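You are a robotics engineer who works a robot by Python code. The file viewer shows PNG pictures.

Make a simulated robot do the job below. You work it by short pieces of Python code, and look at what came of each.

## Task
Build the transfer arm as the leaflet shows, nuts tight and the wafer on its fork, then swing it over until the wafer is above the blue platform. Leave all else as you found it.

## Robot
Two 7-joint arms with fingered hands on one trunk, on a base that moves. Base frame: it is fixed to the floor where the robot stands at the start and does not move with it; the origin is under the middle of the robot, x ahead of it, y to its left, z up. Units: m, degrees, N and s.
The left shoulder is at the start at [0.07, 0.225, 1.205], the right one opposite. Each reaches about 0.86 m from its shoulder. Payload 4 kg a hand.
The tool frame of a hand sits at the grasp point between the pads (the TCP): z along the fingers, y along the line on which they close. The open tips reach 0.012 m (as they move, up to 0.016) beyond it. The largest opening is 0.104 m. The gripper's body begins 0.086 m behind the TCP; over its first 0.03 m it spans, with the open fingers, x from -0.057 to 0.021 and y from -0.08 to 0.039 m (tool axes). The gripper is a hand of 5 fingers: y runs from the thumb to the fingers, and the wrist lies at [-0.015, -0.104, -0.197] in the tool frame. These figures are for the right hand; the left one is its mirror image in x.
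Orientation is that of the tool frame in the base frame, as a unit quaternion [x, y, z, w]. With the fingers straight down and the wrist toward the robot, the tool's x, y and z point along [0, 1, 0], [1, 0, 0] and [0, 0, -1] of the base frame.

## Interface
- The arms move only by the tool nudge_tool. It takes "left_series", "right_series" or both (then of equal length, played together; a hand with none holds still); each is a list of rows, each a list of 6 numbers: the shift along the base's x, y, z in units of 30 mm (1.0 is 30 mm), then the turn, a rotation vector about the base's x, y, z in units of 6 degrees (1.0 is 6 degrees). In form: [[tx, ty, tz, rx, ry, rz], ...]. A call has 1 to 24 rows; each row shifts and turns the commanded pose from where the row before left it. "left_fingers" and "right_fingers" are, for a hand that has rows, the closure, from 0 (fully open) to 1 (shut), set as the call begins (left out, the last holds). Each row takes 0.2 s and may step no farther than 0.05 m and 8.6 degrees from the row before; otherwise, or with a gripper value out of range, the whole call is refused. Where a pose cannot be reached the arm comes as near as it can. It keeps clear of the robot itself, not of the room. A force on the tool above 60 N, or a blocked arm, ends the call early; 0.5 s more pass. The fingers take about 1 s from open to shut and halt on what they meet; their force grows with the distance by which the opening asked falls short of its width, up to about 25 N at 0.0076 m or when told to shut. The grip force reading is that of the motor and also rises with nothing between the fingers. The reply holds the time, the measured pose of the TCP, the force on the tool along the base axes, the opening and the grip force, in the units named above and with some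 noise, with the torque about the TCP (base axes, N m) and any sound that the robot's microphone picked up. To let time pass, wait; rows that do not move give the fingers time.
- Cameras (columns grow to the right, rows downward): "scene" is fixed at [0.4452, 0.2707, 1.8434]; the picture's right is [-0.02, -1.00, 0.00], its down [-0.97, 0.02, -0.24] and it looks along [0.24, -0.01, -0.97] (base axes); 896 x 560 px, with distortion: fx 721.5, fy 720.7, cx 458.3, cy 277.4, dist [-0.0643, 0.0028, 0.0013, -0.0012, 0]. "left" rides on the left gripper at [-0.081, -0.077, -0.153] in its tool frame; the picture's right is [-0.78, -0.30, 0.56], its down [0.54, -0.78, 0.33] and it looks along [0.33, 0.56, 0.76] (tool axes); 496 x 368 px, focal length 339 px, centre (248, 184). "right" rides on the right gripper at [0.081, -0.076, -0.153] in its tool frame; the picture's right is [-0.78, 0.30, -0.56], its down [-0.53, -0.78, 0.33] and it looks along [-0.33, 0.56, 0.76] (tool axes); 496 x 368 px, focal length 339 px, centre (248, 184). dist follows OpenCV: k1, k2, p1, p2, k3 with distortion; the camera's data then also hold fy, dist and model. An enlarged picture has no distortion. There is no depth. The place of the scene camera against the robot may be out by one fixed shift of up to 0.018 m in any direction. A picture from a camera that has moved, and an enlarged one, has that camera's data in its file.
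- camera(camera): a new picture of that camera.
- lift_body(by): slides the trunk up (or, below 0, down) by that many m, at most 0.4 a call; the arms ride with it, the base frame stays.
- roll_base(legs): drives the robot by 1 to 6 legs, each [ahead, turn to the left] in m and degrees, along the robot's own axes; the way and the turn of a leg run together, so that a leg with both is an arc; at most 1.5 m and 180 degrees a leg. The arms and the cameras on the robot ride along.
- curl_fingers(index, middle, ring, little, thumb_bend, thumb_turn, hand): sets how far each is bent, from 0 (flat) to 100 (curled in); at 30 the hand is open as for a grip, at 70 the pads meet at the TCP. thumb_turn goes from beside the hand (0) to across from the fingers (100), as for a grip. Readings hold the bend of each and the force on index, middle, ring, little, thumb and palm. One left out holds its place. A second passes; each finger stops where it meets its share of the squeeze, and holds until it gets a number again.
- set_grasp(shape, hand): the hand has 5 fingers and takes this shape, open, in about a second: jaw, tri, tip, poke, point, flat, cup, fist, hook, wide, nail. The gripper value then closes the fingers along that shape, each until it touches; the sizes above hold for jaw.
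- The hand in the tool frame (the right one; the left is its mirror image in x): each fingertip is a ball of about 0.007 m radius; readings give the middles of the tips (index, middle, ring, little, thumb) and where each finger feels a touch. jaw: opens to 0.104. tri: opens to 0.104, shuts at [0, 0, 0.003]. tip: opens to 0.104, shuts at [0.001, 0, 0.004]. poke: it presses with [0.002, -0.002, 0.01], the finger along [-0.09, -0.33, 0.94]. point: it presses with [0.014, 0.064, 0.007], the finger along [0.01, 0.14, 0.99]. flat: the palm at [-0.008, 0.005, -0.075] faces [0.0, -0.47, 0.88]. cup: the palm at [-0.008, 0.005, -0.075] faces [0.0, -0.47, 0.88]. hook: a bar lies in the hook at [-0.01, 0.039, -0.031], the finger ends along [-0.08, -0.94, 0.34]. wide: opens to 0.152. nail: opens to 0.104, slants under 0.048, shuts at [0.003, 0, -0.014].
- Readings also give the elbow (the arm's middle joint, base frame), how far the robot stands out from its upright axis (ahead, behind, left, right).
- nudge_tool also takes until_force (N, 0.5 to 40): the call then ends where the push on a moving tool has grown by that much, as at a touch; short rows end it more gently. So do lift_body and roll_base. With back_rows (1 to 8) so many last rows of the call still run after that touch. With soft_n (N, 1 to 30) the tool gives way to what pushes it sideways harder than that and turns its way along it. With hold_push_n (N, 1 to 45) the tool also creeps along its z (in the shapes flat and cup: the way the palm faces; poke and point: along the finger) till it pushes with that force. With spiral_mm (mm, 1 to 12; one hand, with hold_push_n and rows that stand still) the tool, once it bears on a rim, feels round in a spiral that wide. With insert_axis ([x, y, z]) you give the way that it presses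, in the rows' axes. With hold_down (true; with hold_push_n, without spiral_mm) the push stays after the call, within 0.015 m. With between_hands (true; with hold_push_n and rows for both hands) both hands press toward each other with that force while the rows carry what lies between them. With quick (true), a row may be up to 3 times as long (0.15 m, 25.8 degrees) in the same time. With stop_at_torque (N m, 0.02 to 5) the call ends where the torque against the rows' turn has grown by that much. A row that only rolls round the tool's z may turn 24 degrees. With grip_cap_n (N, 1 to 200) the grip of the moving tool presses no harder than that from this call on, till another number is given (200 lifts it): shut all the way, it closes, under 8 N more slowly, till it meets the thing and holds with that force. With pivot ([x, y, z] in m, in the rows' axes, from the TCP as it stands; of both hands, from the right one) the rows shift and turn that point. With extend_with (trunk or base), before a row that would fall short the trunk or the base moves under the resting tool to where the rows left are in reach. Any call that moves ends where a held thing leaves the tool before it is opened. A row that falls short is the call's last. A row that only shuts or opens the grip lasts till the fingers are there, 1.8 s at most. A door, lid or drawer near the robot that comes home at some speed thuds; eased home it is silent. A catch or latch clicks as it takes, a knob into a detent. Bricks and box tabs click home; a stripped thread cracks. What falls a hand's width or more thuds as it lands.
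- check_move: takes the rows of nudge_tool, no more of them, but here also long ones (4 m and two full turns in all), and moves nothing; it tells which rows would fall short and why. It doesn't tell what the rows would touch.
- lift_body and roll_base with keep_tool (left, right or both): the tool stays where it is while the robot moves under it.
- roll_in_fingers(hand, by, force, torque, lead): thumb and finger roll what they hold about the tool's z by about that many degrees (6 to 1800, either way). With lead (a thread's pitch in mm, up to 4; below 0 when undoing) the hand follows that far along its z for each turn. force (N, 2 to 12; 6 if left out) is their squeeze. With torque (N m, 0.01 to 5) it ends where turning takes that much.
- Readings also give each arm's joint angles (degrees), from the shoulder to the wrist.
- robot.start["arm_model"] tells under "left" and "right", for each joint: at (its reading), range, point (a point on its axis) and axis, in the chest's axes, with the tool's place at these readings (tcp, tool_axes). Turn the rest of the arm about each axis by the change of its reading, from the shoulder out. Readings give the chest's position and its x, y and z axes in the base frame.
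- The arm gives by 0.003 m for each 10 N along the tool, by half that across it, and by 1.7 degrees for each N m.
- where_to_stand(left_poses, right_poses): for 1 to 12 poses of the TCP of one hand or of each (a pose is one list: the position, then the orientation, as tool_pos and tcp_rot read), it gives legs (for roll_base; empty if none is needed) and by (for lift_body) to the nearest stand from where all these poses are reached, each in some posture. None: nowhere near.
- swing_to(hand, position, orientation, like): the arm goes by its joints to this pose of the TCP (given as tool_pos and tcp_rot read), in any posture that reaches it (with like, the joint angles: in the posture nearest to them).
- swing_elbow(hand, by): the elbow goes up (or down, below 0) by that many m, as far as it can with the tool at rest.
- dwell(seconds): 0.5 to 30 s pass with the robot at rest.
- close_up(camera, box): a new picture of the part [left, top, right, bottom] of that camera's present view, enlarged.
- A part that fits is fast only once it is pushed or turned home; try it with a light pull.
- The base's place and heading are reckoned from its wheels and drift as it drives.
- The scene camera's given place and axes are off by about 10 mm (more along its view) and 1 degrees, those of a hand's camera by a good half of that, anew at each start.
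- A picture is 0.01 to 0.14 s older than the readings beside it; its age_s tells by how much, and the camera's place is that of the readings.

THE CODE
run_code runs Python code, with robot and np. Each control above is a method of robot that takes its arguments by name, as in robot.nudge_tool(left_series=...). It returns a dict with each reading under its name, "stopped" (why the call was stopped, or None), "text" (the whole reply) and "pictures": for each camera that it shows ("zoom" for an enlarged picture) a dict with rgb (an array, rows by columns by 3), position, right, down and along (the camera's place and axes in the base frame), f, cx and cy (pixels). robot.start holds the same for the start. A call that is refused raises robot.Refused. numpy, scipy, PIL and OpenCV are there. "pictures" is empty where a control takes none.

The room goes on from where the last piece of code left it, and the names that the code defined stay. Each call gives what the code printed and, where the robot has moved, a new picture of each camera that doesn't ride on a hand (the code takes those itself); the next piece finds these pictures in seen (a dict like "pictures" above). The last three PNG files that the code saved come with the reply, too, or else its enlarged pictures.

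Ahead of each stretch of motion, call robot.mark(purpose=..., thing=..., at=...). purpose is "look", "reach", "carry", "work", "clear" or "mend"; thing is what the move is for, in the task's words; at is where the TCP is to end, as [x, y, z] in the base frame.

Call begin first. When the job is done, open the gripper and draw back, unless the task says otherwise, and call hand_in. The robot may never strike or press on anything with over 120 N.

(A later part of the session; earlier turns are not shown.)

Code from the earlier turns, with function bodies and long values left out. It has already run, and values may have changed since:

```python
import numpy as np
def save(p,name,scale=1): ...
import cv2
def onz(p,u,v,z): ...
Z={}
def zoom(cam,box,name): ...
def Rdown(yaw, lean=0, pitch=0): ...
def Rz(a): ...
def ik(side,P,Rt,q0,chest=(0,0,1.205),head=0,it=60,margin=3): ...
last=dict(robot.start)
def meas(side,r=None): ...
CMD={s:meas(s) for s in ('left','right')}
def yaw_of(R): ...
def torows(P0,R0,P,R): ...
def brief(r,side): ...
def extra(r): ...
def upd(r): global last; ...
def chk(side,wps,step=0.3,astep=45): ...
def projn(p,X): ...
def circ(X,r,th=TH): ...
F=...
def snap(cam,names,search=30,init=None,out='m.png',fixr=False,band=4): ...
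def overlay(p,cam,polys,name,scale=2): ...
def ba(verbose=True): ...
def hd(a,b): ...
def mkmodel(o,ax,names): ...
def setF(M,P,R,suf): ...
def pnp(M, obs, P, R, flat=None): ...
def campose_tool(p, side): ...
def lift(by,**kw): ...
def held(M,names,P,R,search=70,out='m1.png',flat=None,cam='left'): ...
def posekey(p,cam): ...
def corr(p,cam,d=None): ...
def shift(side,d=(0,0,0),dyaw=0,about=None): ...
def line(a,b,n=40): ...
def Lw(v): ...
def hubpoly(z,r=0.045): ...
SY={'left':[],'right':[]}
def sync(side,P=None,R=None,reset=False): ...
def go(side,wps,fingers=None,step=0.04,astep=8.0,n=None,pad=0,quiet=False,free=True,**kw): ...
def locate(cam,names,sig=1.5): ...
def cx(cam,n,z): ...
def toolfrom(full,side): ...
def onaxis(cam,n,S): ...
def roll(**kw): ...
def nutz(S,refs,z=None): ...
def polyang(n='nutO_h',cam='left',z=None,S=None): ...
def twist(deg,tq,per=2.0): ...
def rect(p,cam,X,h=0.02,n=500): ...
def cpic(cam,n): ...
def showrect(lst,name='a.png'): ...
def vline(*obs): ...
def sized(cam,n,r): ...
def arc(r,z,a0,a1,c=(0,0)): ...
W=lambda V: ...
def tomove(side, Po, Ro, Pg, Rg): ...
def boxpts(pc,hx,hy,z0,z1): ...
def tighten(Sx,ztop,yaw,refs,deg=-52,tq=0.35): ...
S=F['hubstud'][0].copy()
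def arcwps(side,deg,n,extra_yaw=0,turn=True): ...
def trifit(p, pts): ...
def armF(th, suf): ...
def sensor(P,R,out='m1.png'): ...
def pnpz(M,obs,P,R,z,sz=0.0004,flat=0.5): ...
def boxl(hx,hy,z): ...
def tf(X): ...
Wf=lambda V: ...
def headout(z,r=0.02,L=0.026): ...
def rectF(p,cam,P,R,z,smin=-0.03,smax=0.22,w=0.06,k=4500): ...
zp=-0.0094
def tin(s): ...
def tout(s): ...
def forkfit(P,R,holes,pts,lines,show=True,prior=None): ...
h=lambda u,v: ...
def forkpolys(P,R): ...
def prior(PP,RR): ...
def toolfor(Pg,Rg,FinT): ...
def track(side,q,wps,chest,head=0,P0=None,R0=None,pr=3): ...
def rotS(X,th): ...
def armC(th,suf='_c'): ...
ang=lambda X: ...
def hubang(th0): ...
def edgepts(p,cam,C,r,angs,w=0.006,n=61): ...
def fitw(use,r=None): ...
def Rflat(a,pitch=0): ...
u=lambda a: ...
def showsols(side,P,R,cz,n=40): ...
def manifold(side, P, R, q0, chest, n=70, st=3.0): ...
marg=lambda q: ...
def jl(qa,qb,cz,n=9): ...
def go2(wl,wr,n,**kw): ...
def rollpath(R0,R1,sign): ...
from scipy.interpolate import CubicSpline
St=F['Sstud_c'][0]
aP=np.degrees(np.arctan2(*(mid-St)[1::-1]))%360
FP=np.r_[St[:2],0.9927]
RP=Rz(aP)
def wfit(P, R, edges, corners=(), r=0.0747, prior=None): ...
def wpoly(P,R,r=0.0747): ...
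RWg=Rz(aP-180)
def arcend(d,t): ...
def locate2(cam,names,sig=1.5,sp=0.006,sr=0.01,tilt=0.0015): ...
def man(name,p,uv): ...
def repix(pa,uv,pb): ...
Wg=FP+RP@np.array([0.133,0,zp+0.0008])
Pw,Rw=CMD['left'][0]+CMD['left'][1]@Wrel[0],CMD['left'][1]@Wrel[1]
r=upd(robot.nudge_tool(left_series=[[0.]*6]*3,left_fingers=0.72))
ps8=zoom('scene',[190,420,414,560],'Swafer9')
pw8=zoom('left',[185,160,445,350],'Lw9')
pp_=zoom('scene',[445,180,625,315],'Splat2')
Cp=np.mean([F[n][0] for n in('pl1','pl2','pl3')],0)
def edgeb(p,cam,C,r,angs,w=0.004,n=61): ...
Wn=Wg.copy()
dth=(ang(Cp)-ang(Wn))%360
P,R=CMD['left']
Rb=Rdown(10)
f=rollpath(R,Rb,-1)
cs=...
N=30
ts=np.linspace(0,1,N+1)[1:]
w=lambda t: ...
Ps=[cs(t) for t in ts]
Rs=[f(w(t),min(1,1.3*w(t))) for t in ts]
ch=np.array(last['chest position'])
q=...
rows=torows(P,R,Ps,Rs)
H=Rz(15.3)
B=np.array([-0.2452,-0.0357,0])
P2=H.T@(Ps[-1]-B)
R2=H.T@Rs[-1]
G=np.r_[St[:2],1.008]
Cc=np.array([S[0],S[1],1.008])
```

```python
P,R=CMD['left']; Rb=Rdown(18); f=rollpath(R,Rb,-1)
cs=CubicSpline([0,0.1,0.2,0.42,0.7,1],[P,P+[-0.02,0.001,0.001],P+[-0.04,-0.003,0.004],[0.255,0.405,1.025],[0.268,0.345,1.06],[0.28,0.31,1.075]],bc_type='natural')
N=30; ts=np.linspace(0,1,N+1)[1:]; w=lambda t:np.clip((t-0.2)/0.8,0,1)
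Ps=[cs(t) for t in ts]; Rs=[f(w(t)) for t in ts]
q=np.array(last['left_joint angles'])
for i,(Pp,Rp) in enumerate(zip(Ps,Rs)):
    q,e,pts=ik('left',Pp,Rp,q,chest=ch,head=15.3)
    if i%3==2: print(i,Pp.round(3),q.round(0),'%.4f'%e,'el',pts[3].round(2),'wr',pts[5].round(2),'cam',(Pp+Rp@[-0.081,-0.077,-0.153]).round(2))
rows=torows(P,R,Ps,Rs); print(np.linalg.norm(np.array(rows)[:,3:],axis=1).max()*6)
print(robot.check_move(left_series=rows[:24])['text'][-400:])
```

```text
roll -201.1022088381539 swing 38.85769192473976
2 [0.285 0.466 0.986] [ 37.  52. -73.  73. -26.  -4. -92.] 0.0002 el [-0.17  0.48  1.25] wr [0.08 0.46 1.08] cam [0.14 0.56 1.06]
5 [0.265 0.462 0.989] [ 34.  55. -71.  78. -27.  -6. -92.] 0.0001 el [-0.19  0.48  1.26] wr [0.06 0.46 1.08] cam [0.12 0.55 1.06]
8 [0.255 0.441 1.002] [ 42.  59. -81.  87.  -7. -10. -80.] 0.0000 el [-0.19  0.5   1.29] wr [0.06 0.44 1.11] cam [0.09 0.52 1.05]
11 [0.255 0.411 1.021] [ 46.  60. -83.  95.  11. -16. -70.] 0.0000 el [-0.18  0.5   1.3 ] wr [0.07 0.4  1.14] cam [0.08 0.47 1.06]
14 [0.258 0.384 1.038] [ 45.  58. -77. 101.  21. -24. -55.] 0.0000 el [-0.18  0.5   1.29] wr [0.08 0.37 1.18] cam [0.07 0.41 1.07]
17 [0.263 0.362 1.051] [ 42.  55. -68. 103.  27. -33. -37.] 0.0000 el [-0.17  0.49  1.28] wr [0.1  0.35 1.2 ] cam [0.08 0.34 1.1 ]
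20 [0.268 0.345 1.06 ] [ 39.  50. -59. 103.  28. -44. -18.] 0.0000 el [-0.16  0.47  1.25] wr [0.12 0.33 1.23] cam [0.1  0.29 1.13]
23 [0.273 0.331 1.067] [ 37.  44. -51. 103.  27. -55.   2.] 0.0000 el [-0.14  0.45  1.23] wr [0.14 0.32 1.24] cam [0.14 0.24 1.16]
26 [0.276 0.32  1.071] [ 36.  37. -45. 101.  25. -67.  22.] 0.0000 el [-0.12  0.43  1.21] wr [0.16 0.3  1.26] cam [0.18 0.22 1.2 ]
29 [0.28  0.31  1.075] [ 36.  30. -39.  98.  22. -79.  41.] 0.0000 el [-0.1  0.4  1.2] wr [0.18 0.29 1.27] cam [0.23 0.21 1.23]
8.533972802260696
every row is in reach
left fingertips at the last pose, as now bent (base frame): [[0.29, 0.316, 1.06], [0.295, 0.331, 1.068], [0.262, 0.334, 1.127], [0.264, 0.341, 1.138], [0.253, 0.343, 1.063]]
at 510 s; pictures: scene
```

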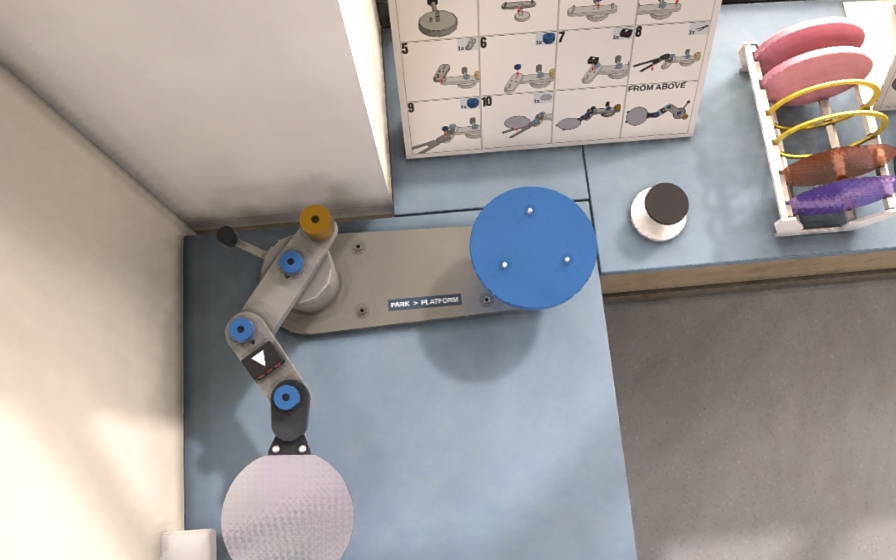

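```python
robot.mark(purpose='clear',thing='wafer',at=[0.28,0.31,1.075])
r=upd(robot.nudge_tool(left_series=rows[:6])); brief(r,'left'); extra(r)
if not r['stopped']:
    r=upd(robot.nudge_tool(left_series=rows[6:],left_fingers=0.6)); brief(r,'left'); extra(r); print(r['stands out'])
CMD['left']=(Ps[-1],Rs[-1]); SY['left']=[]; sync('left')
full=robot.camera(camera='left')['pictures']['left']; save(full,'b.png',2)
ps8=zoom('scene',[190,420,414,560],'Swafer10'); overlay(ps8,'scene',[wpoly(Wg,RWg)],'a.png',1)
```

```text
t=511.6 stop=None left P=[0.2638 0.4626 0.9885] yaw=47.3 tilt=93.8 F=[0.2, 0.0, 0.4] M=[0.03, 0.0, -0.04] gap=0.0288 gf=0.1 ff=[0.1, 0.1, 0.0, 0.0, 0.0, 0.1]
   q=[33.5, 55.4, -70.4, 77.9, -26.9, -6.1, -91.1] elbow=[-0.1956, 0.4839, 1.2582] chest=[-0.2477, -0.0332, 1.422]
t=516.8 stop=None left P=[0.2789 0.3096 1.0747] yaw=18.4 tilt=0.3 F=[0.6, -0.1, -0.6] M=[0.01, 0.0, -0.03] gap=0.0405 gf=0.0 ff=[0.0, 0.0, 0.0, 0.0, 0.0, 0.1]
   q=[35.3, 30.4, -38.2, 98.1, 21.4, -78.9, 40.8] elbow=[-0.1018, 0.3976, 1.194] chest=[-0.2473, -0.0335, 1.422]
[0.663, 0.27, 0.461, 0.587]
at 517 s; pictures: scene, b.png, Swafer10.png, a.png
```

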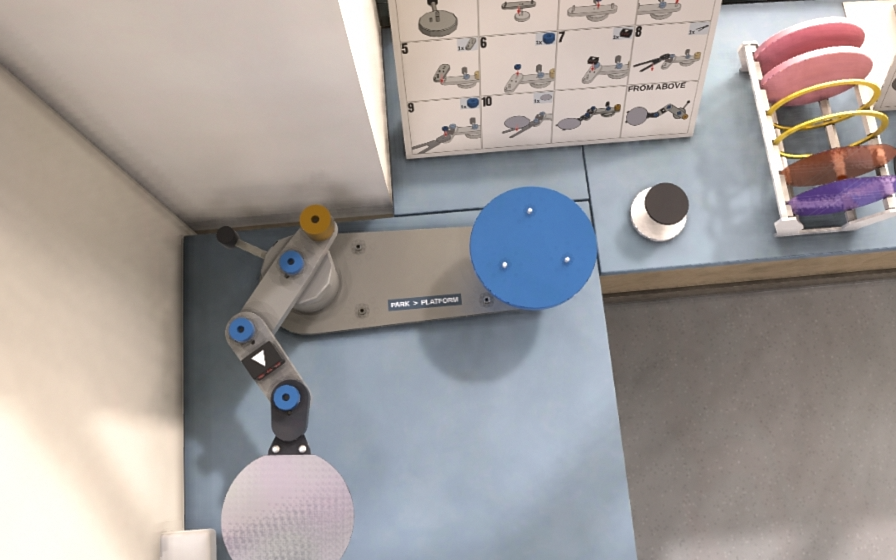

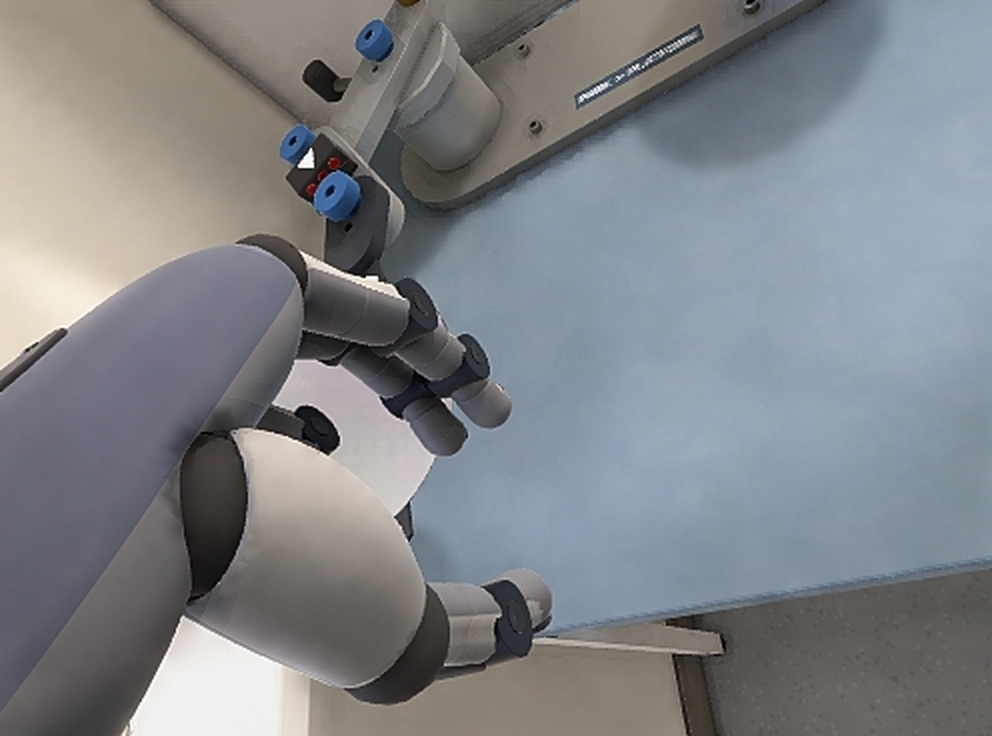

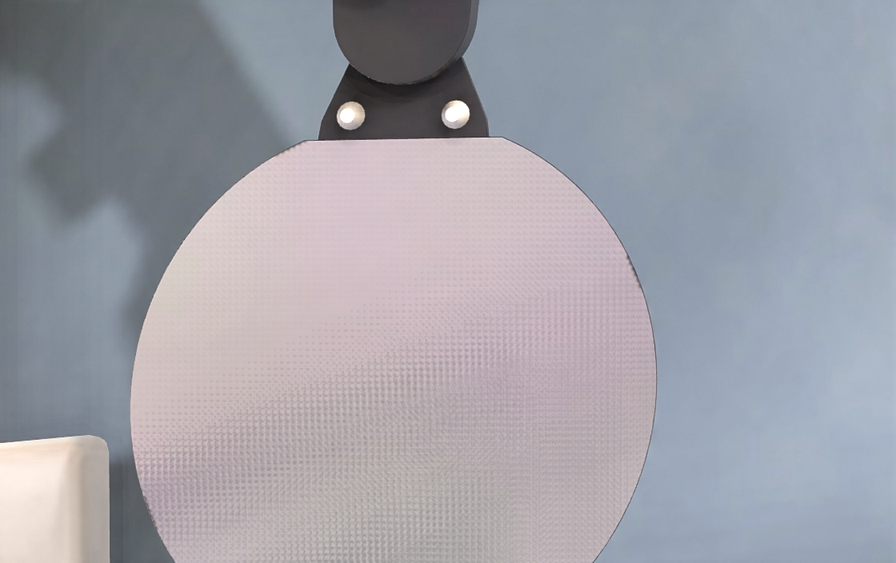

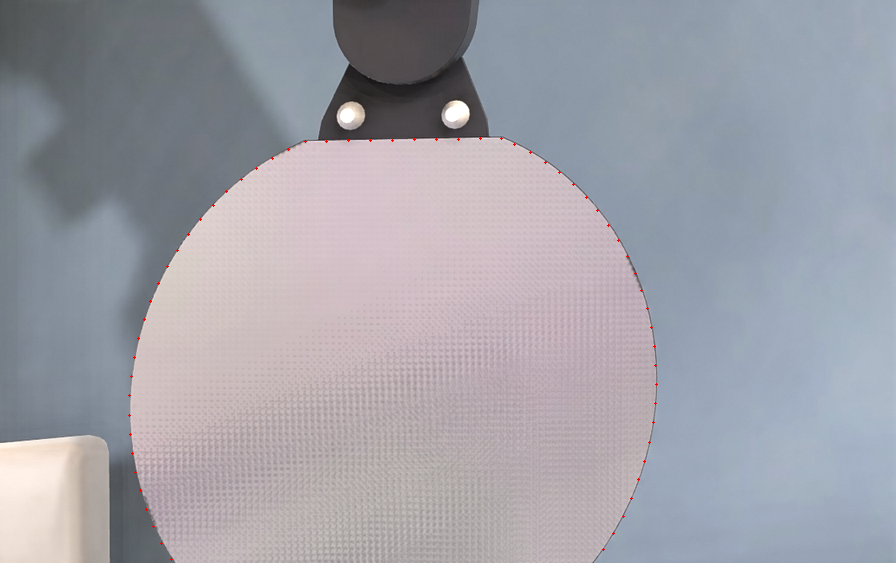

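```python
robot.mark(purpose='reach',thing='transfer arm',at=[0.505,0.459,1.008])
r=upd(robot.roll_base(legs=[[0.24,-15.3]])); brief(r,'left'); extra(r); print(r['robot x, y, heading'],r['stands out'])
for s in ('left','right'): CMD[s]=meas(s); SY[s]=[]
ch=np.array(r['chest position']); hd_=r['robot x, y, heading'][2]
G=np.r_[St[:2],1.008]
for y0,cz in [(-5,1.422),(-5,1.37)]:
    o=track('left',np.array(r['left_joint angles']),[(G+[0,-0.02,0.045],Rdown(y0)),(G,Rdown(y0))]+[(Cc+Rz(a)@(G-Cc),Rdown(y0+a)) for a in np.linspace(0,dth,10)[1:]],(ch[0],ch[1],cz),head=hd_,pr=4)
full=snap('left',['bolt1','bolt2','bolt4','nut1','pl1','pl2','pl3'],search=45,out='m1.png',band=3); save(full,'b.png',2)
```

```text
t=519.2 stop=None left P=[0.5914 0.1853 1.0744] yaw=2.6 tilt=0.1 F=[-0.4, 0.1, -0.1] M=[0.0, 0.02, 0.0] gap=0.0405 gf=0.0 ff=[0.0, 0.1, 0.0, 0.1, 0.1, 0.1]
   q=[35.3, 30.4, -38.3, 98.0, 21.4, -78.8, 40.7] elbow=[0.2445, 0.3753, 1.1942] chest=[-0.0105, -0.0036, 1.4226]
[-0.0127, -0.0051, -0.7] [0.662, 0.27, 0.461, 0.586]
0 [0.586 0.199 1.074] q [ 34.  33. -37.  99.  23. -78.  40.] e 0.0000 elbow [0.237 0.386 1.196] wrist [0.481 0.21  1.272]
4 [0.546 0.295 1.073] q [ 24.  49. -29. 106.  34. -70.  34.] e 0.0000 elbow [0.174 0.46  1.223] wrist [0.442 0.31  1.27 ]
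8 [0.519 0.37  1.067] q [ 15.  61. -23. 105.  45. -58.  27.] e 0.0000 elbow [0.126 0.504 1.264] wrist [0.415 0.389 1.264]
12 [0.506 0.426 1.057] q [  9.  68. -20. 100.  56. -48.  17.] e 0.0000 elbow [0.104 0.523 1.296] wrist [0.403 0.449 1.254]
16 [0.505 0.458 1.008] q [  7.  65. -22.  91.  58. -41.  10.] e 0.0002 elbow [0.102 0.516 1.279] wrist [0.402 0.479 1.205]
20 [0.523 0.39  1.008] q [ 11.  50. -22. 100.  24. -64.  48.] e 0.0000 elbow [0.126 0.469 1.214] wrist [0.42  0.368 1.205]
24 [0.565 0.337 1.008] q [ 23.  33. -26.  92.   5. -85.  67.] e 0.0000 elbow [0.193 0.39  1.17 ] wrist [0.48  0.276 1.205]
28 [0.625 0.306 1.008] q [ 38.  17. -28.  68.  -7. -93.  82.] e 0.0000 elbow [0.274 0.306 1.184] wrist [0.571 0.216 1.205]
32 [0.684 0.301 1.008] q [ 65.   1. -27.  11. -12. -80. 101.] e 0.0002 elbow [0.37  0.213 1.301] wrist [0.665 0.197 1.205]
0 [0.586 0.199 1.074] q [ 39.  33. -35. 103.  26. -85.  39.] e 0.0000 elbow [0.253 0.389 1.159] wrist [0.481 0.21  1.272]
4 [0.546 0.295 1.073] q [ 28.  49. -26. 109.  38. -77.  33.] e 0.0000 elbow [0.186 0.462 1.181] wrist [0.442 0.31  1.27 ]
8 [0.519 0.37  1.067] q [ 17.  61. -17. 109.  49. -66.  26.] e 0.0000 elbow [0.131 0.506 1.219] wrist [0.415 0.389 1.264]
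12 [0.506 0.426 1.057] q [  8.  69. -12. 104.  59. -56.  16.] e 0.0000 elbow [0.102 0.526 1.25 ] wrist [0.403 0.449 1.254]
16 [0.505 0.458 1.008] q [  4.  67. -12.  96.  60. -49.  10.] e 0.0002 elbow [0.096 0.521 1.237] wrist [0.402 0.479 1.205]
20 [0.523 0.39  1.008] q [ 13.  52. -18. 105.  28. -72.  46.] e 0.0000 elbow [0.131 0.477 1.173] wrist [0.42  0.368 1.205]
24 [0.565 0.337 1.008] q [ 27.  35. -26.  97.   8. -92.  65.] e 0.0000 elbow [0.205 0.401 1.133] wrist [0.48  0.276 1.205]
28 [0.625 0.306 1.008] q [  41.   19.  -29.   74.   -4. -101.   81.] e 0.0000 elbow [0.284 0.318 1.145] wrist [0.571 0.216 1.205]
32 [0.684 0.301 1.008] q [ 61.   6. -28.  33. -10. -95.  97.] e 0.0001 elbow [0.358 0.242 1.225] wrist [0.665 0.197 1.205]
at 519 s; pictures: scene, m1.png, b.png
```

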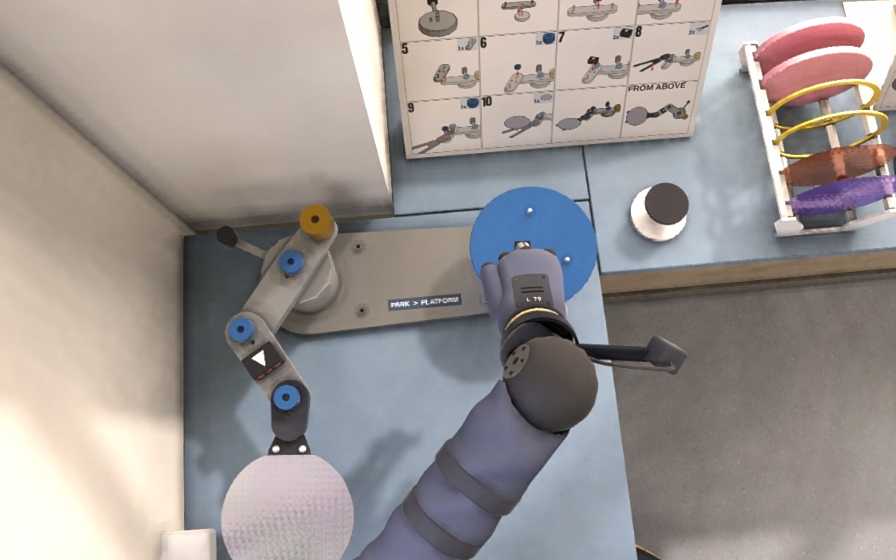

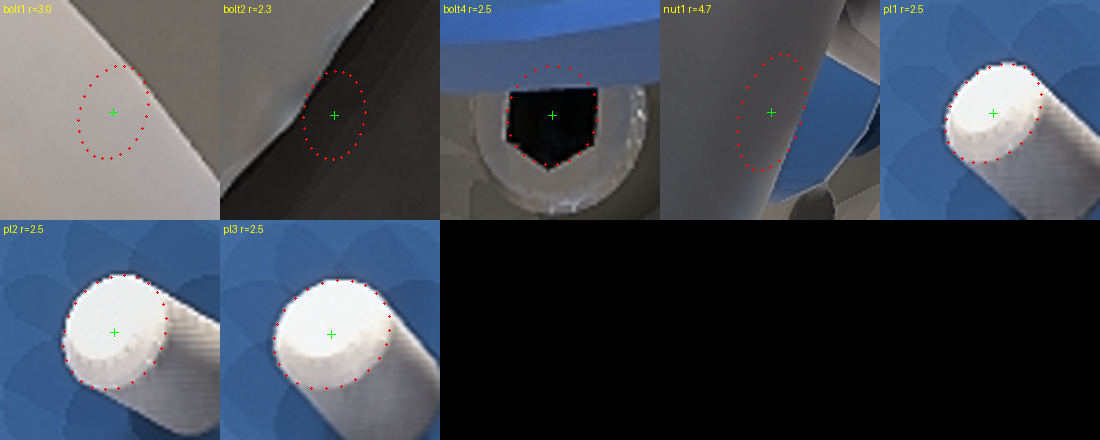

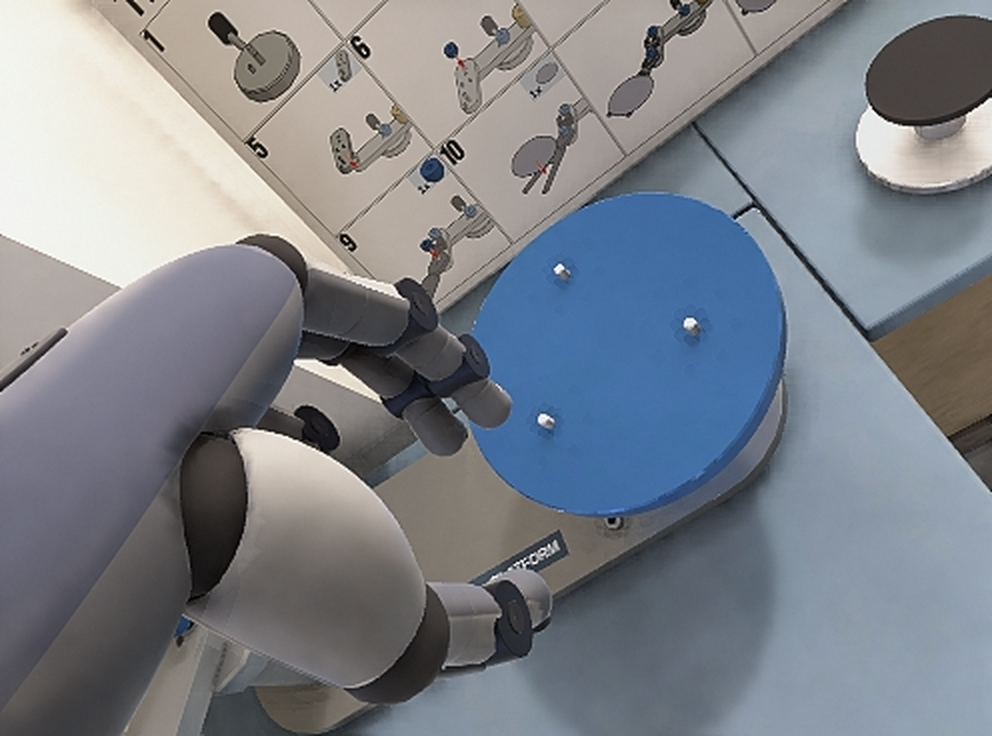

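```python
locate2('left',['pl1','pl2','pl3','bolt4'],sig=1.5,sp=0.004,sr=0.006)
Pt,Rt=toolfrom(full,'left'); DR=Pt-meas('left')[0]; print('drift',DR)
r=upd(robot.swing_elbow(hand='left',by=-0.06)); brief(r,'left'); extra(r)
o=track('left',np.array(r['left_joint angles']),[(np.r_[G[:2],1.08],Rdown(-5))],ch,head=hd_,pr=5)
```

```text
locate2 res [ 0.1  0.3  0.3 -0.1 -0.1  0.1 -0.3 -0.2] shift mm [ 1.1  1.  -0.9] rot [ 0.    0.01 -0.08]
drift [ 0.001   0.0004 -0.0007]
t=520.3 stop=None left P=[0.5906 0.1829 1.0739] yaw=2.4 tilt=0.3 F=[0.2, -0.2, -0.1] M=[0.04, -0.02, 0.0] gap=0.0405 gf=0.1 ff=[0.0, 0.0, 0.1, 0.0, 0.1, 0.0]
   q=[25.5, 12.3, -15.5, 98.0, 7.0, -84.1, 19.6] elbow=[0.2185, 0.2848, 1.1406] chest=[-0.0098, -0.0042, 1.4215]
0 [0.589 0.194 1.075] q [ 25.  13. -15.  99.   8. -84.  19.] e 0.0002 elbow [0.216 0.29  1.139] wrist [0.484 0.205 1.272]
5 [0.56  0.286 1.076] q [ 18.  24.  -5. 103.  21. -82.  10.] e 0.0000 elbow [0.179 0.35  1.142] wrist [0.456 0.301 1.274]
10 [0.531 0.377 1.078] q [ 12.  33.   6. 103.  34. -79.   0.] e 0.0000 elbow [0.141 0.4   1.156] wrist [0.427 0.397 1.276]
15 [0.505 0.459 1.08 ] q [  7.  40.  16.  97.  46. -76. -12.] e 0.0002 elbow [0.113 0.434 1.176] wrist [0.402 0.483 1.277]
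at 520 s; pictures: scene
```

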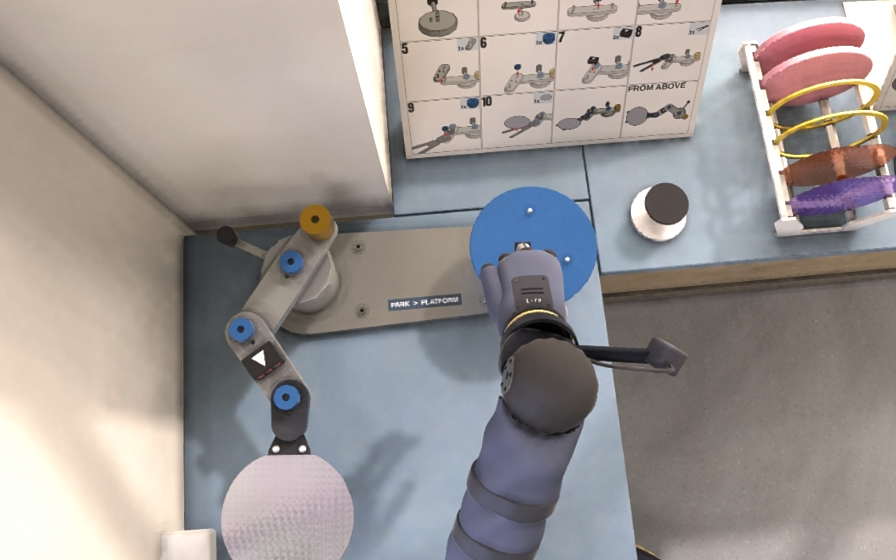

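```python
CMD['left']=meas('left'); SY['left']=[]
Rg=Rdown(-5); Gt=G-Rg@np.array([0,-0.0015,0])
r=go('left',[(np.r_[Gt[:2]-DR[:2],1.09],Rg)],step=0.035,quiet=True)
r=lift(-0.058); print(r['stands out'])
full=snap('left',['nut3_c','nut1','bolt1','bolt2'],search=20,out='m1.png',band=3); save(full,'b.png',2)
locate2('left',['nut3_c','nut1','bolt1','bolt2'],sig=1.5,sp=0.002,sr=0.003)
Pt,Rt=toolfrom(full,'left'); print(Pt,Gt,CMD['left'][0])
chk('left',[(Gt,Rg)]+[(Cc+Rz(a)@(Gt-Cc),Rdown(-5+a)) for a in np.linspace(0,dth+1,10)[1:]])
```

```text
t=523.9 stop=None left P=[0.5053 0.4604 1.0321] yaw=-5.0 tilt=0.2 F=[0.5, -1.3, 0.6] M=[0.02, 0.0, -0.01] gap=0.0405 gf=0.0 ff=[0.0, 0.1, 0.0, 0.0, 0.0, 0.0]
   q=[8.1, 39.3, 16.3, 97.5, 45.8, -77.8, -11.9] elbow=[0.1182, 0.4349, 1.1179] chest=[-0.0107, -0.0021, 1.3637]
CMD [0.5059 0.4626 1.0323]
[0.577, 0.27, 0.536, 0.586]
locate2 res [ 0.2 -0.3 -1.2  0.5  0.4 -0.7  0.   0.4] shift mm [2.6 0.8 0.8] rot [-0.   -0.03  0.1 ]
[0.509  0.4615 1.0323] [0.5065 0.4591 1.008 ] [0.5059 0.4626 1.0323]
10 rows: every row is in reach
left fingertips at the last pose, as now bent (base frame): [[0.696, 0.329, 1.003], [0.678, 0.33, 1.003], [0.662, 0.295, 1.063], [0.651, 0.294, 1.069], [0.686, 0.273, 1.004]]
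at 524 s; pictures: scene, m1.png, b.png
```

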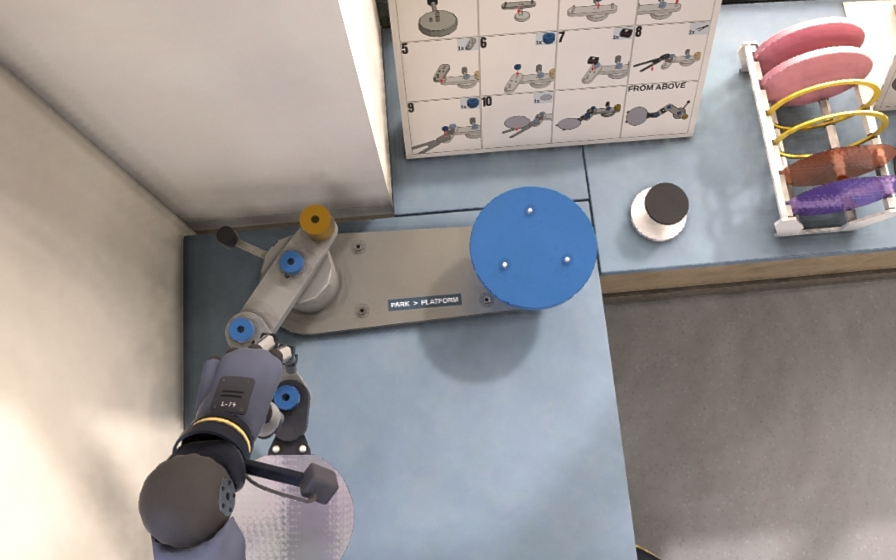

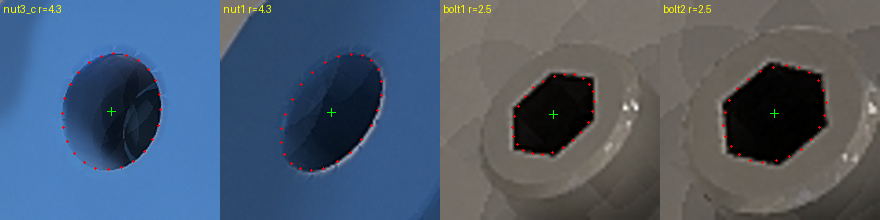

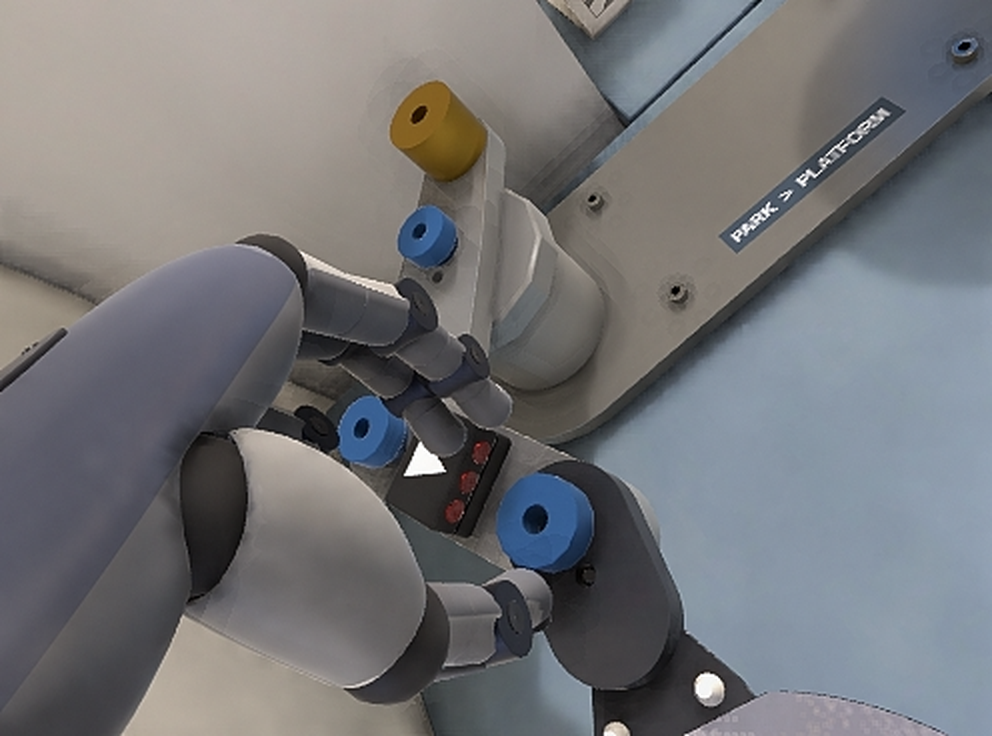

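```python
P,R=CMD['left']; tg=np.r_[St[:2],1.0088]; d=tg-Pt; OFF=P-Pt
r=go('left',[(P+d*[1,1,0.35],R),(P+d,R)],fingers=0.63,step=0.007,until_force=3,free=False)
if not r['stopped']:
    r=upd(robot.nudge_tool(left_series=[[0.]*6]*3,left_fingers=1.0,grip_cap_n=12)); brief(r,'left'); print(r['left_fingertips'],r.get('left_touch'))
full=snap('left',['nut3_c','nut1','bolt1','bolt2'],search=20,out='m1.png',band=3); save(full,'b.png',2)
locate2('left',['nut3_c','nut1','bolt1','bolt2'],sig=1.5,sp=0.002,sr=0.003)
Pt,Rt=toolfrom(full,'left'); print(Pt,tg,CMD['left'][0]-Pt,OFF)
```

```text
t=525.5 stop=None left P=[0.5019 0.4588 1.0079] yaw=-5.0 tilt=0.2 F=[-0.5, 0.1, -0.5] M=[0.03, -0.04, 0.0] gap=0.0392 gf=0.1 ff=[0.0, 0.0, 0.0, 0.0, 0.0, 0.0]
   q=[5.8, 37.9, 16.3, 96.7, 45.0, -74.9, -13.1] elbow=[0.1099, 0.4292, 1.1102] chest=[-0.0106, -0.0021, 1.3637]
t=527.4 stop=None left P=[0.502  0.4589 1.0075] yaw=-5.0 tilt=0.2 F=[0.3, -0.9, -0.7] M=[0.03, -0.01, 0.04] gap=0.0214 gf=11.6 ff=[5.3, 6.4, 0.1, 0.0, 10.9, 0.0]
   q=[5.8, 37.8, 16.3, 96.7, 45.0, -74.8, -13.1] elbow=[0.1097, 0.4269, 1.1128] chest=[-0.0106, -0.0021, 1.3637]
[[-0.0091, 0.017, 0.0049], [0.0075, 0.0164, 0.0035], [0.0254, -0.0059, -0.063], [0.0363, -0.0068, -0.0689], [-0.0007, -0.0183, 0.0032]] [[-0.0063, 0.0131, 0.0047], [0.0059, 0.013, 0.0042], None, None, [-0.0005, -0.0135, 0.0022]]
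locate2 res [ 0.1 -0.7 -1.9  0.2  0.5 -0.   0.4  1.2] shift mm [ 1.9  0.2 -0. ] rot [0.03 0.06 0.09]
[0.5048 0.4596 1.0077] [0.505  0.4592 1.0088] [-0.0029  0.0007  0.0011] [-0.0031  0.0011  0.    ]
at 527 s; pictures: scene, m1.png, b.png
```

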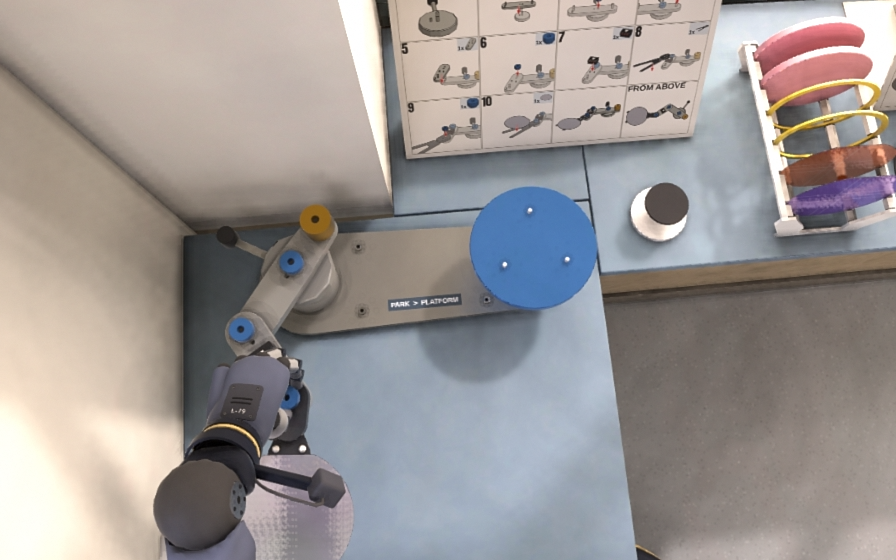

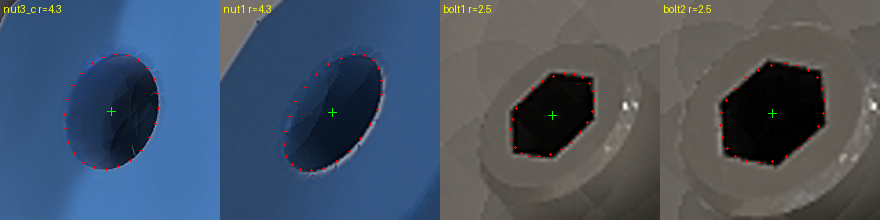

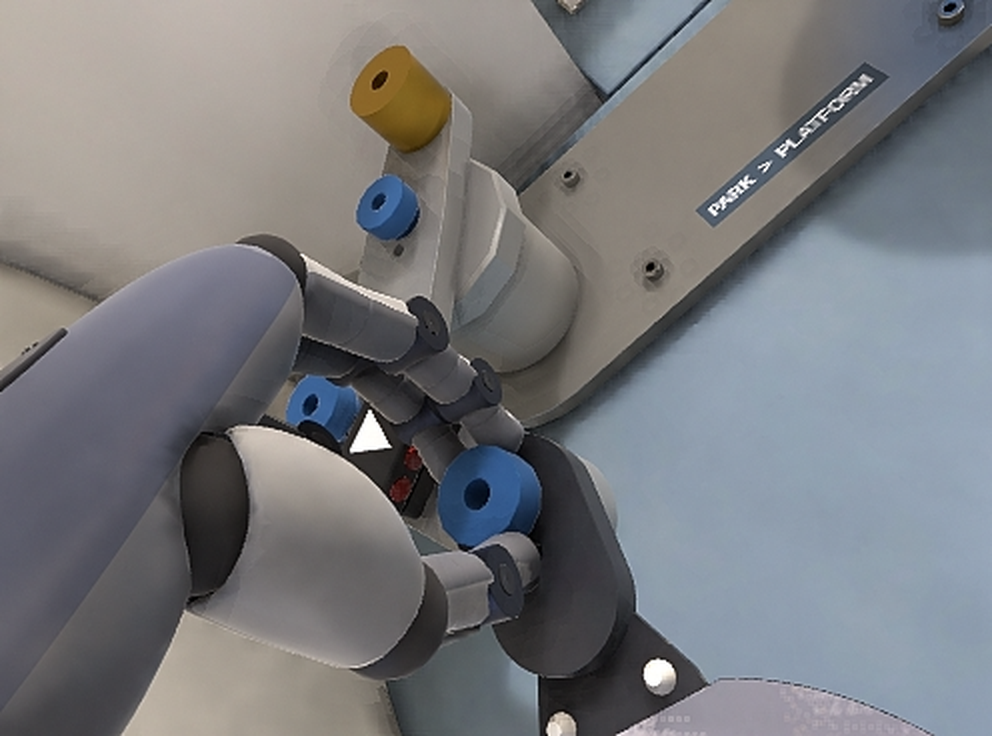

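```python
P,R=CMD['left']; Cr=np.array([S[0]-0.003,S[1]+0.0009,P[2]])
def swingrows(P,R,deg,n,lag=0.0,ease=True):
    t=np.linspace(0,1,n+1)[1:]; s=(0.45*t+0.55*(3*t**2-2*t**3)) if ease else t
    Ps=[Cr+Rz(deg*k)@(P-Cr) for k in s]; Rs=[Rz((deg-lag)*k)@R for k in s]
    return torows(P,R,Ps,Rs),Ps[-1],Rs[-1]
rows,Pe,Re=swingrows(P,R,92.4,24,lag=1.5)
robot.mark(purpose='work',thing='transfer arm',at=[float(v) for v in Pe])
r=upd(robot.nudge_tool(left_series=rows,until_force=12,grip_cap_n=12)); brief(r,'left'); extra(r); print(r['left_fingertips'],r.get('left_touch'))
CMD['left']=meas('left') if r['stopped'] else (Pe,Re); SY['left']=[]
th=hubang(-34.65+92.4)
full=robot.camera(camera='left')['pictures']['left']; save(full,'b.png',2)
```

```text
t=538.5 stop=None left P=[0.6751 0.2994 1.0085] yaw=86.0 tilt=0.3 F=[-3.8, -1.5, 0.0] M=[-0.02, 0.04, 0.05] gap=0.0199 gf=11.8 ff=[3.9, 7.6, 0.1, 0.1, 12.3, 0.0]
   q=[55.9, 1.0, -8.1, 39.7, -29.7, -95.0, 87.3] elbow=[0.3476, 0.2228, 1.197] chest=[-0.0122, -0.0029, 1.3655]
[[-0.0082, 0.0155, 0.0034], [0.0096, 0.0166, 0.0038], [0.0247, -0.0044, -0.065], [0.0365, -0.0045, -0.0696], [0.0014, -0.0195, 0.0038]] [[-0.005, 0.0125, 0.0037], [0.0068, 0.0129, 0.0044], None, None, [0.0011, -0.0133, 0.0025]]
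hub 54.92254144529704 from park 89.62254144529705 [np.float64(54.7916503655473), np.float64(55.14794615778635)]
at 539 s; pictures: scene, m2.png, b.png
```

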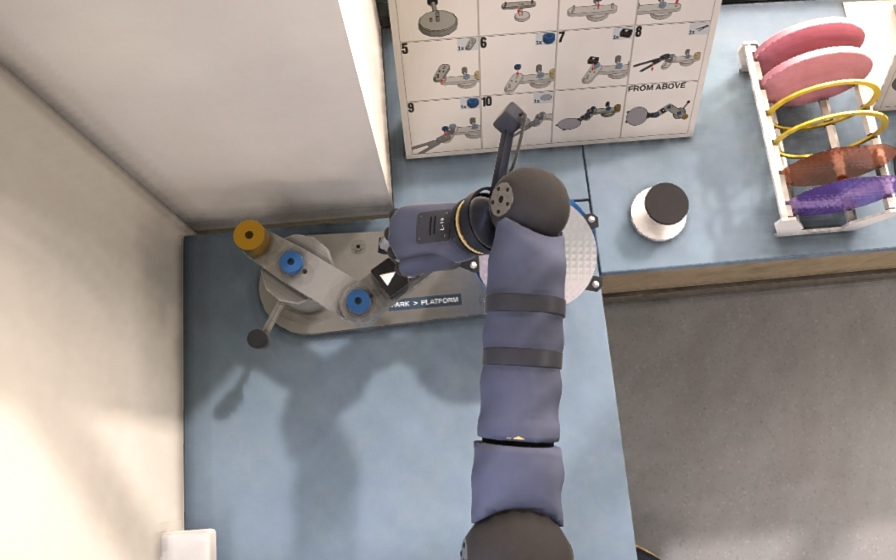

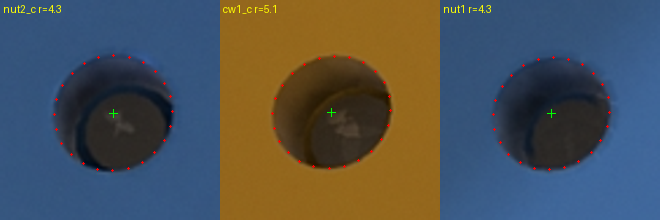

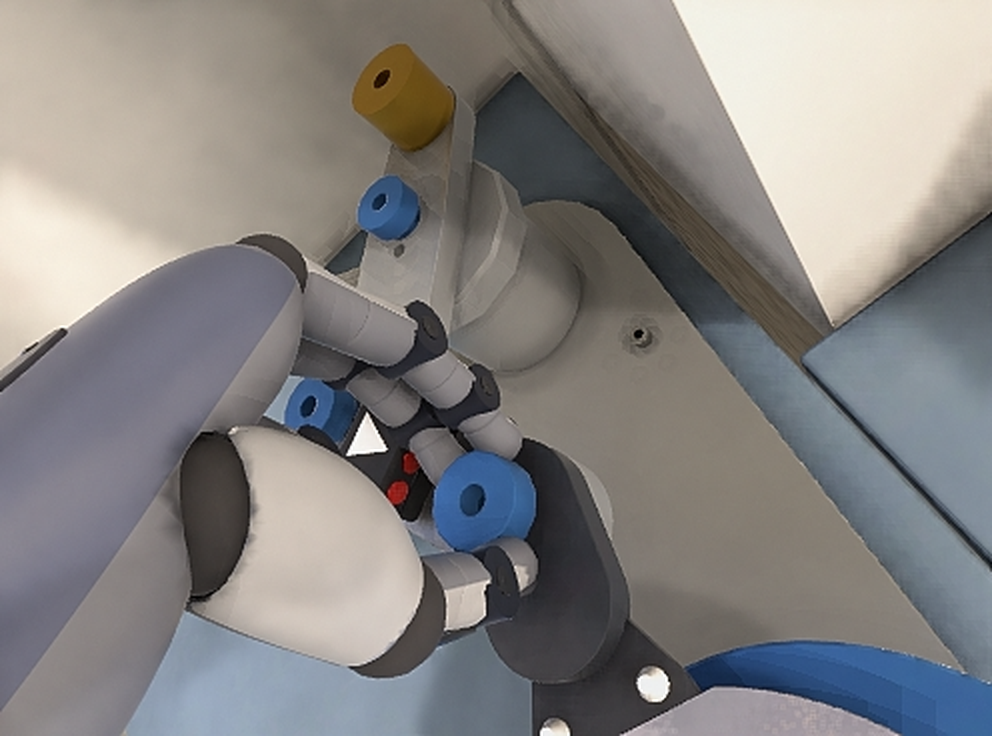

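```python
pe=zoom('scene',[455,185,635,320],'Send'); 
thp=34.7+th
Fn=rotS(FP,thp-0.05); Rn=Rz(aP+thp-0.05); Wn=Fn+Rn@np.array([0.133,0,zp+0.0008])
overlay(pe,'scene',[wpoly(Wn,Rz(aP-180+thp)),circ(np.r_[Cp[:2],0.9605],0.08),Fn+np.array([[0.203,0.0408,-0.005],[0.203,-0.0408,-0.005],[0.0571,-0.0153,-0.005],[0.0571,0.0153,-0.005]])@Rn.T],'a.png',1)
print(Wn,Cp,Pe,meas('left')[0])
r=upd(robot.dwell(seconds=0.5)) if False else None
print(last.get('left_mean force'))
```

```text
[0.6718 0.1672 0.9841] [0.6892 0.1674 0.9678] [0.6791 0.3013 1.0088] [0.6751 0.2994 1.0085]
None
at 539 s; pictures: Send.png, a.png
```

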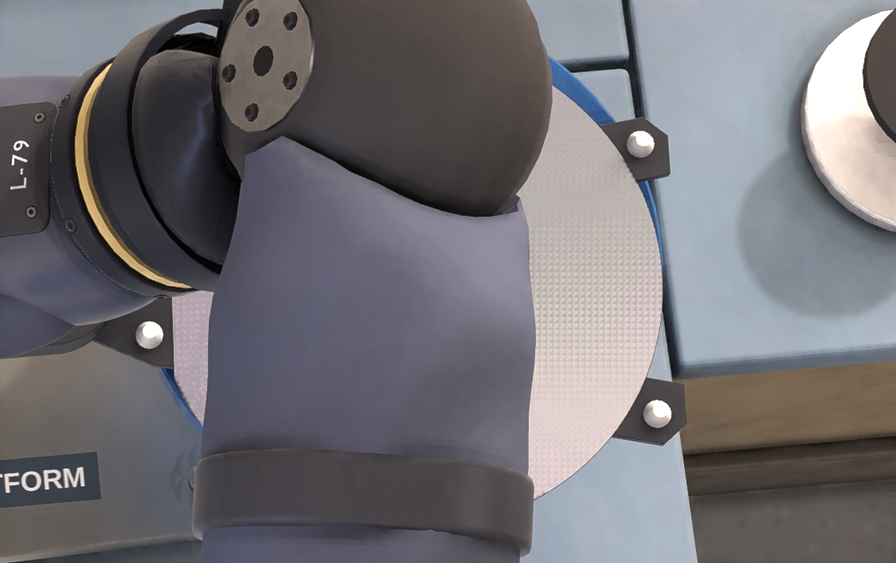

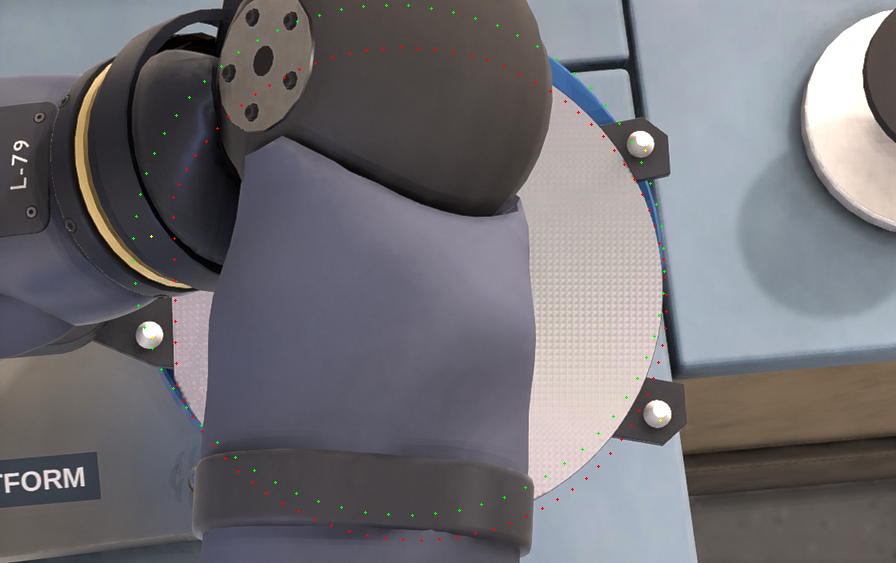

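```python
P,R=CMD['left']
rows,Pe,Re=swingrows(P,R,2.9,6,lag=0.3,ease=False)
r=upd(robot.nudge_tool(left_series=rows+[[0.]*6]*2,until_force=5,grip_cap_n=12)); brief(r,'left'); extra(r); print(r['left_fingertips'],r.get('left_touch'),r.get('left_mean force'),Pe)
CMD['left']=meas('left') if r['stopped'] else (Pe,Re); SY['left']=[]
th=hubang(57.5)
pe=zoom('scene',[455,185,635,320],'Send2')
```

```text
t=539.9 stop=stopped in row 4 (left hand): the force on the tool changed by as much as was asked; the commanded pose now lies on the row's line, as far along as the tool got left P=[0.6774 0.2999 1.0077] yaw=87.4 tilt=0.8 F=[-3.7, -1.8, 1.5] M=[0.03, 0.02, 0.0] gap=0.0212 gf=11.9 ff=[4.8, 8.7, 0.1, 0.0, 11.6, 0.1]
   q=[57.8, 0.7, -7.9, 36.0, -30.1, -94.7, 89.1] elbow=[0.3512, 0.2198, 1.2034] chest=[-0.0119, -0.0027, 1.3656]
[[-0.0076, 0.0156, 0.0027], [0.0096, 0.0166, 0.0038], [0.0247, -0.0044, -0.065], [0.0365, -0.0045, -0.0696], [0.0015, -0.0189, 0.0019]] [[-0.0057, 0.0116, 0.0034], [0.0081, 0.0138, 0.0033], None, None, [0.0022, -0.0133, 0.0021]] None [0.6874 0.3021 1.0088]
hub 54.93983442144361 from park 89.63983442144361 [np.float64(54.8148068529793), np.float64(55.1551715097205)]
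at 540 s; pictures: scene, m2.png, Send2.png
```

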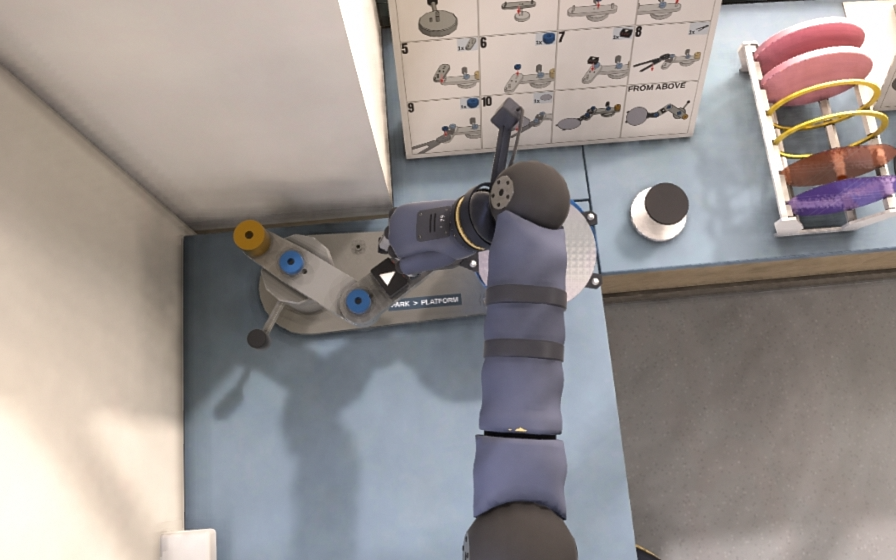

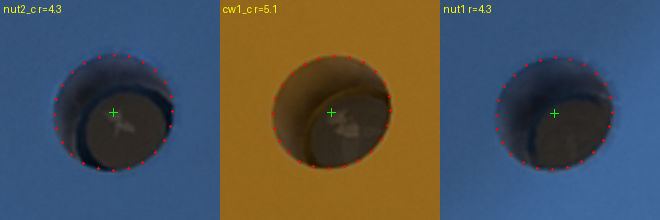

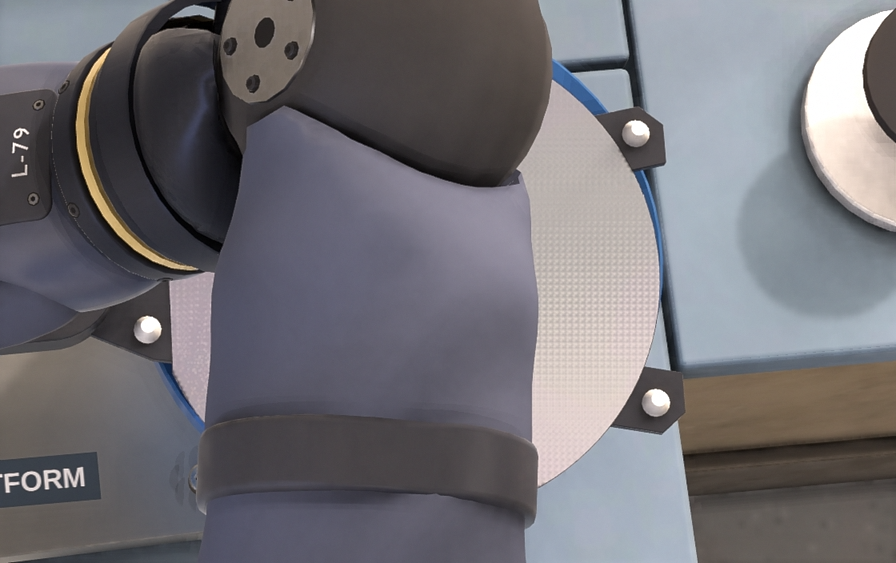

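```python
fs=snap('scene',['knob_c','nut2_c','cw1_c','nut1'],search=16,out='m2.png',band=3)
for n in ['knob','nut2','cw1']:
    X=cx('scene',n+'_c',F[n+'_b'][0][2]); print(n,X,'from park',34.65+(ang(X)-ang(F[n+'_b'][0])+180)%360-180)
def forkfrom(p,tp,tm,root=None):
    pc=corr(p,'scene'); A=onz(pc,*tp,0.9927+zp+0.002); B_=onz(pc,*tm,0.9927+zp+0.002); m=(A+B_)/2; d=A-B_; a=np.degrees(np.arctan2(d[1],d[0]))-90
    W=m-0.070*u(a); print('tips',A,B_,np.linalg.norm(d),'dir',a%360,'wafer',W,'off platform',(W-Cp)[:2]*1000)
forkfrom(Z['Send'],(640,144),(657,414)); forkfrom(Z['Send2'],(636,133),(656,402))
```

```text
knob [0.5803 0.5091 0.9618] from park 90.05367775701149
nut2 [0.6162 0.381  0.998 ] from park 89.45837469249113
cw1 [0.7008 0.5138 0.9965] from park 89.80651730341214
tips [0.7141 0.0973 0.9853] [0.6321 0.0981 0.9853] 0.08199000434606452 dir 269.4815431270298 wafer [0.6738 0.1677 0.9853] off platform [-15.3854   0.2504]
tips [0.7176 0.0983 0.9853] [0.6357 0.0981 0.9853] 0.08186190798510272 dir 270.1167667817309 wafer [0.6765 0.1682 0.9853] off platform [-12.6563   0.7459]
at 540 s; pictures: m2.png
```

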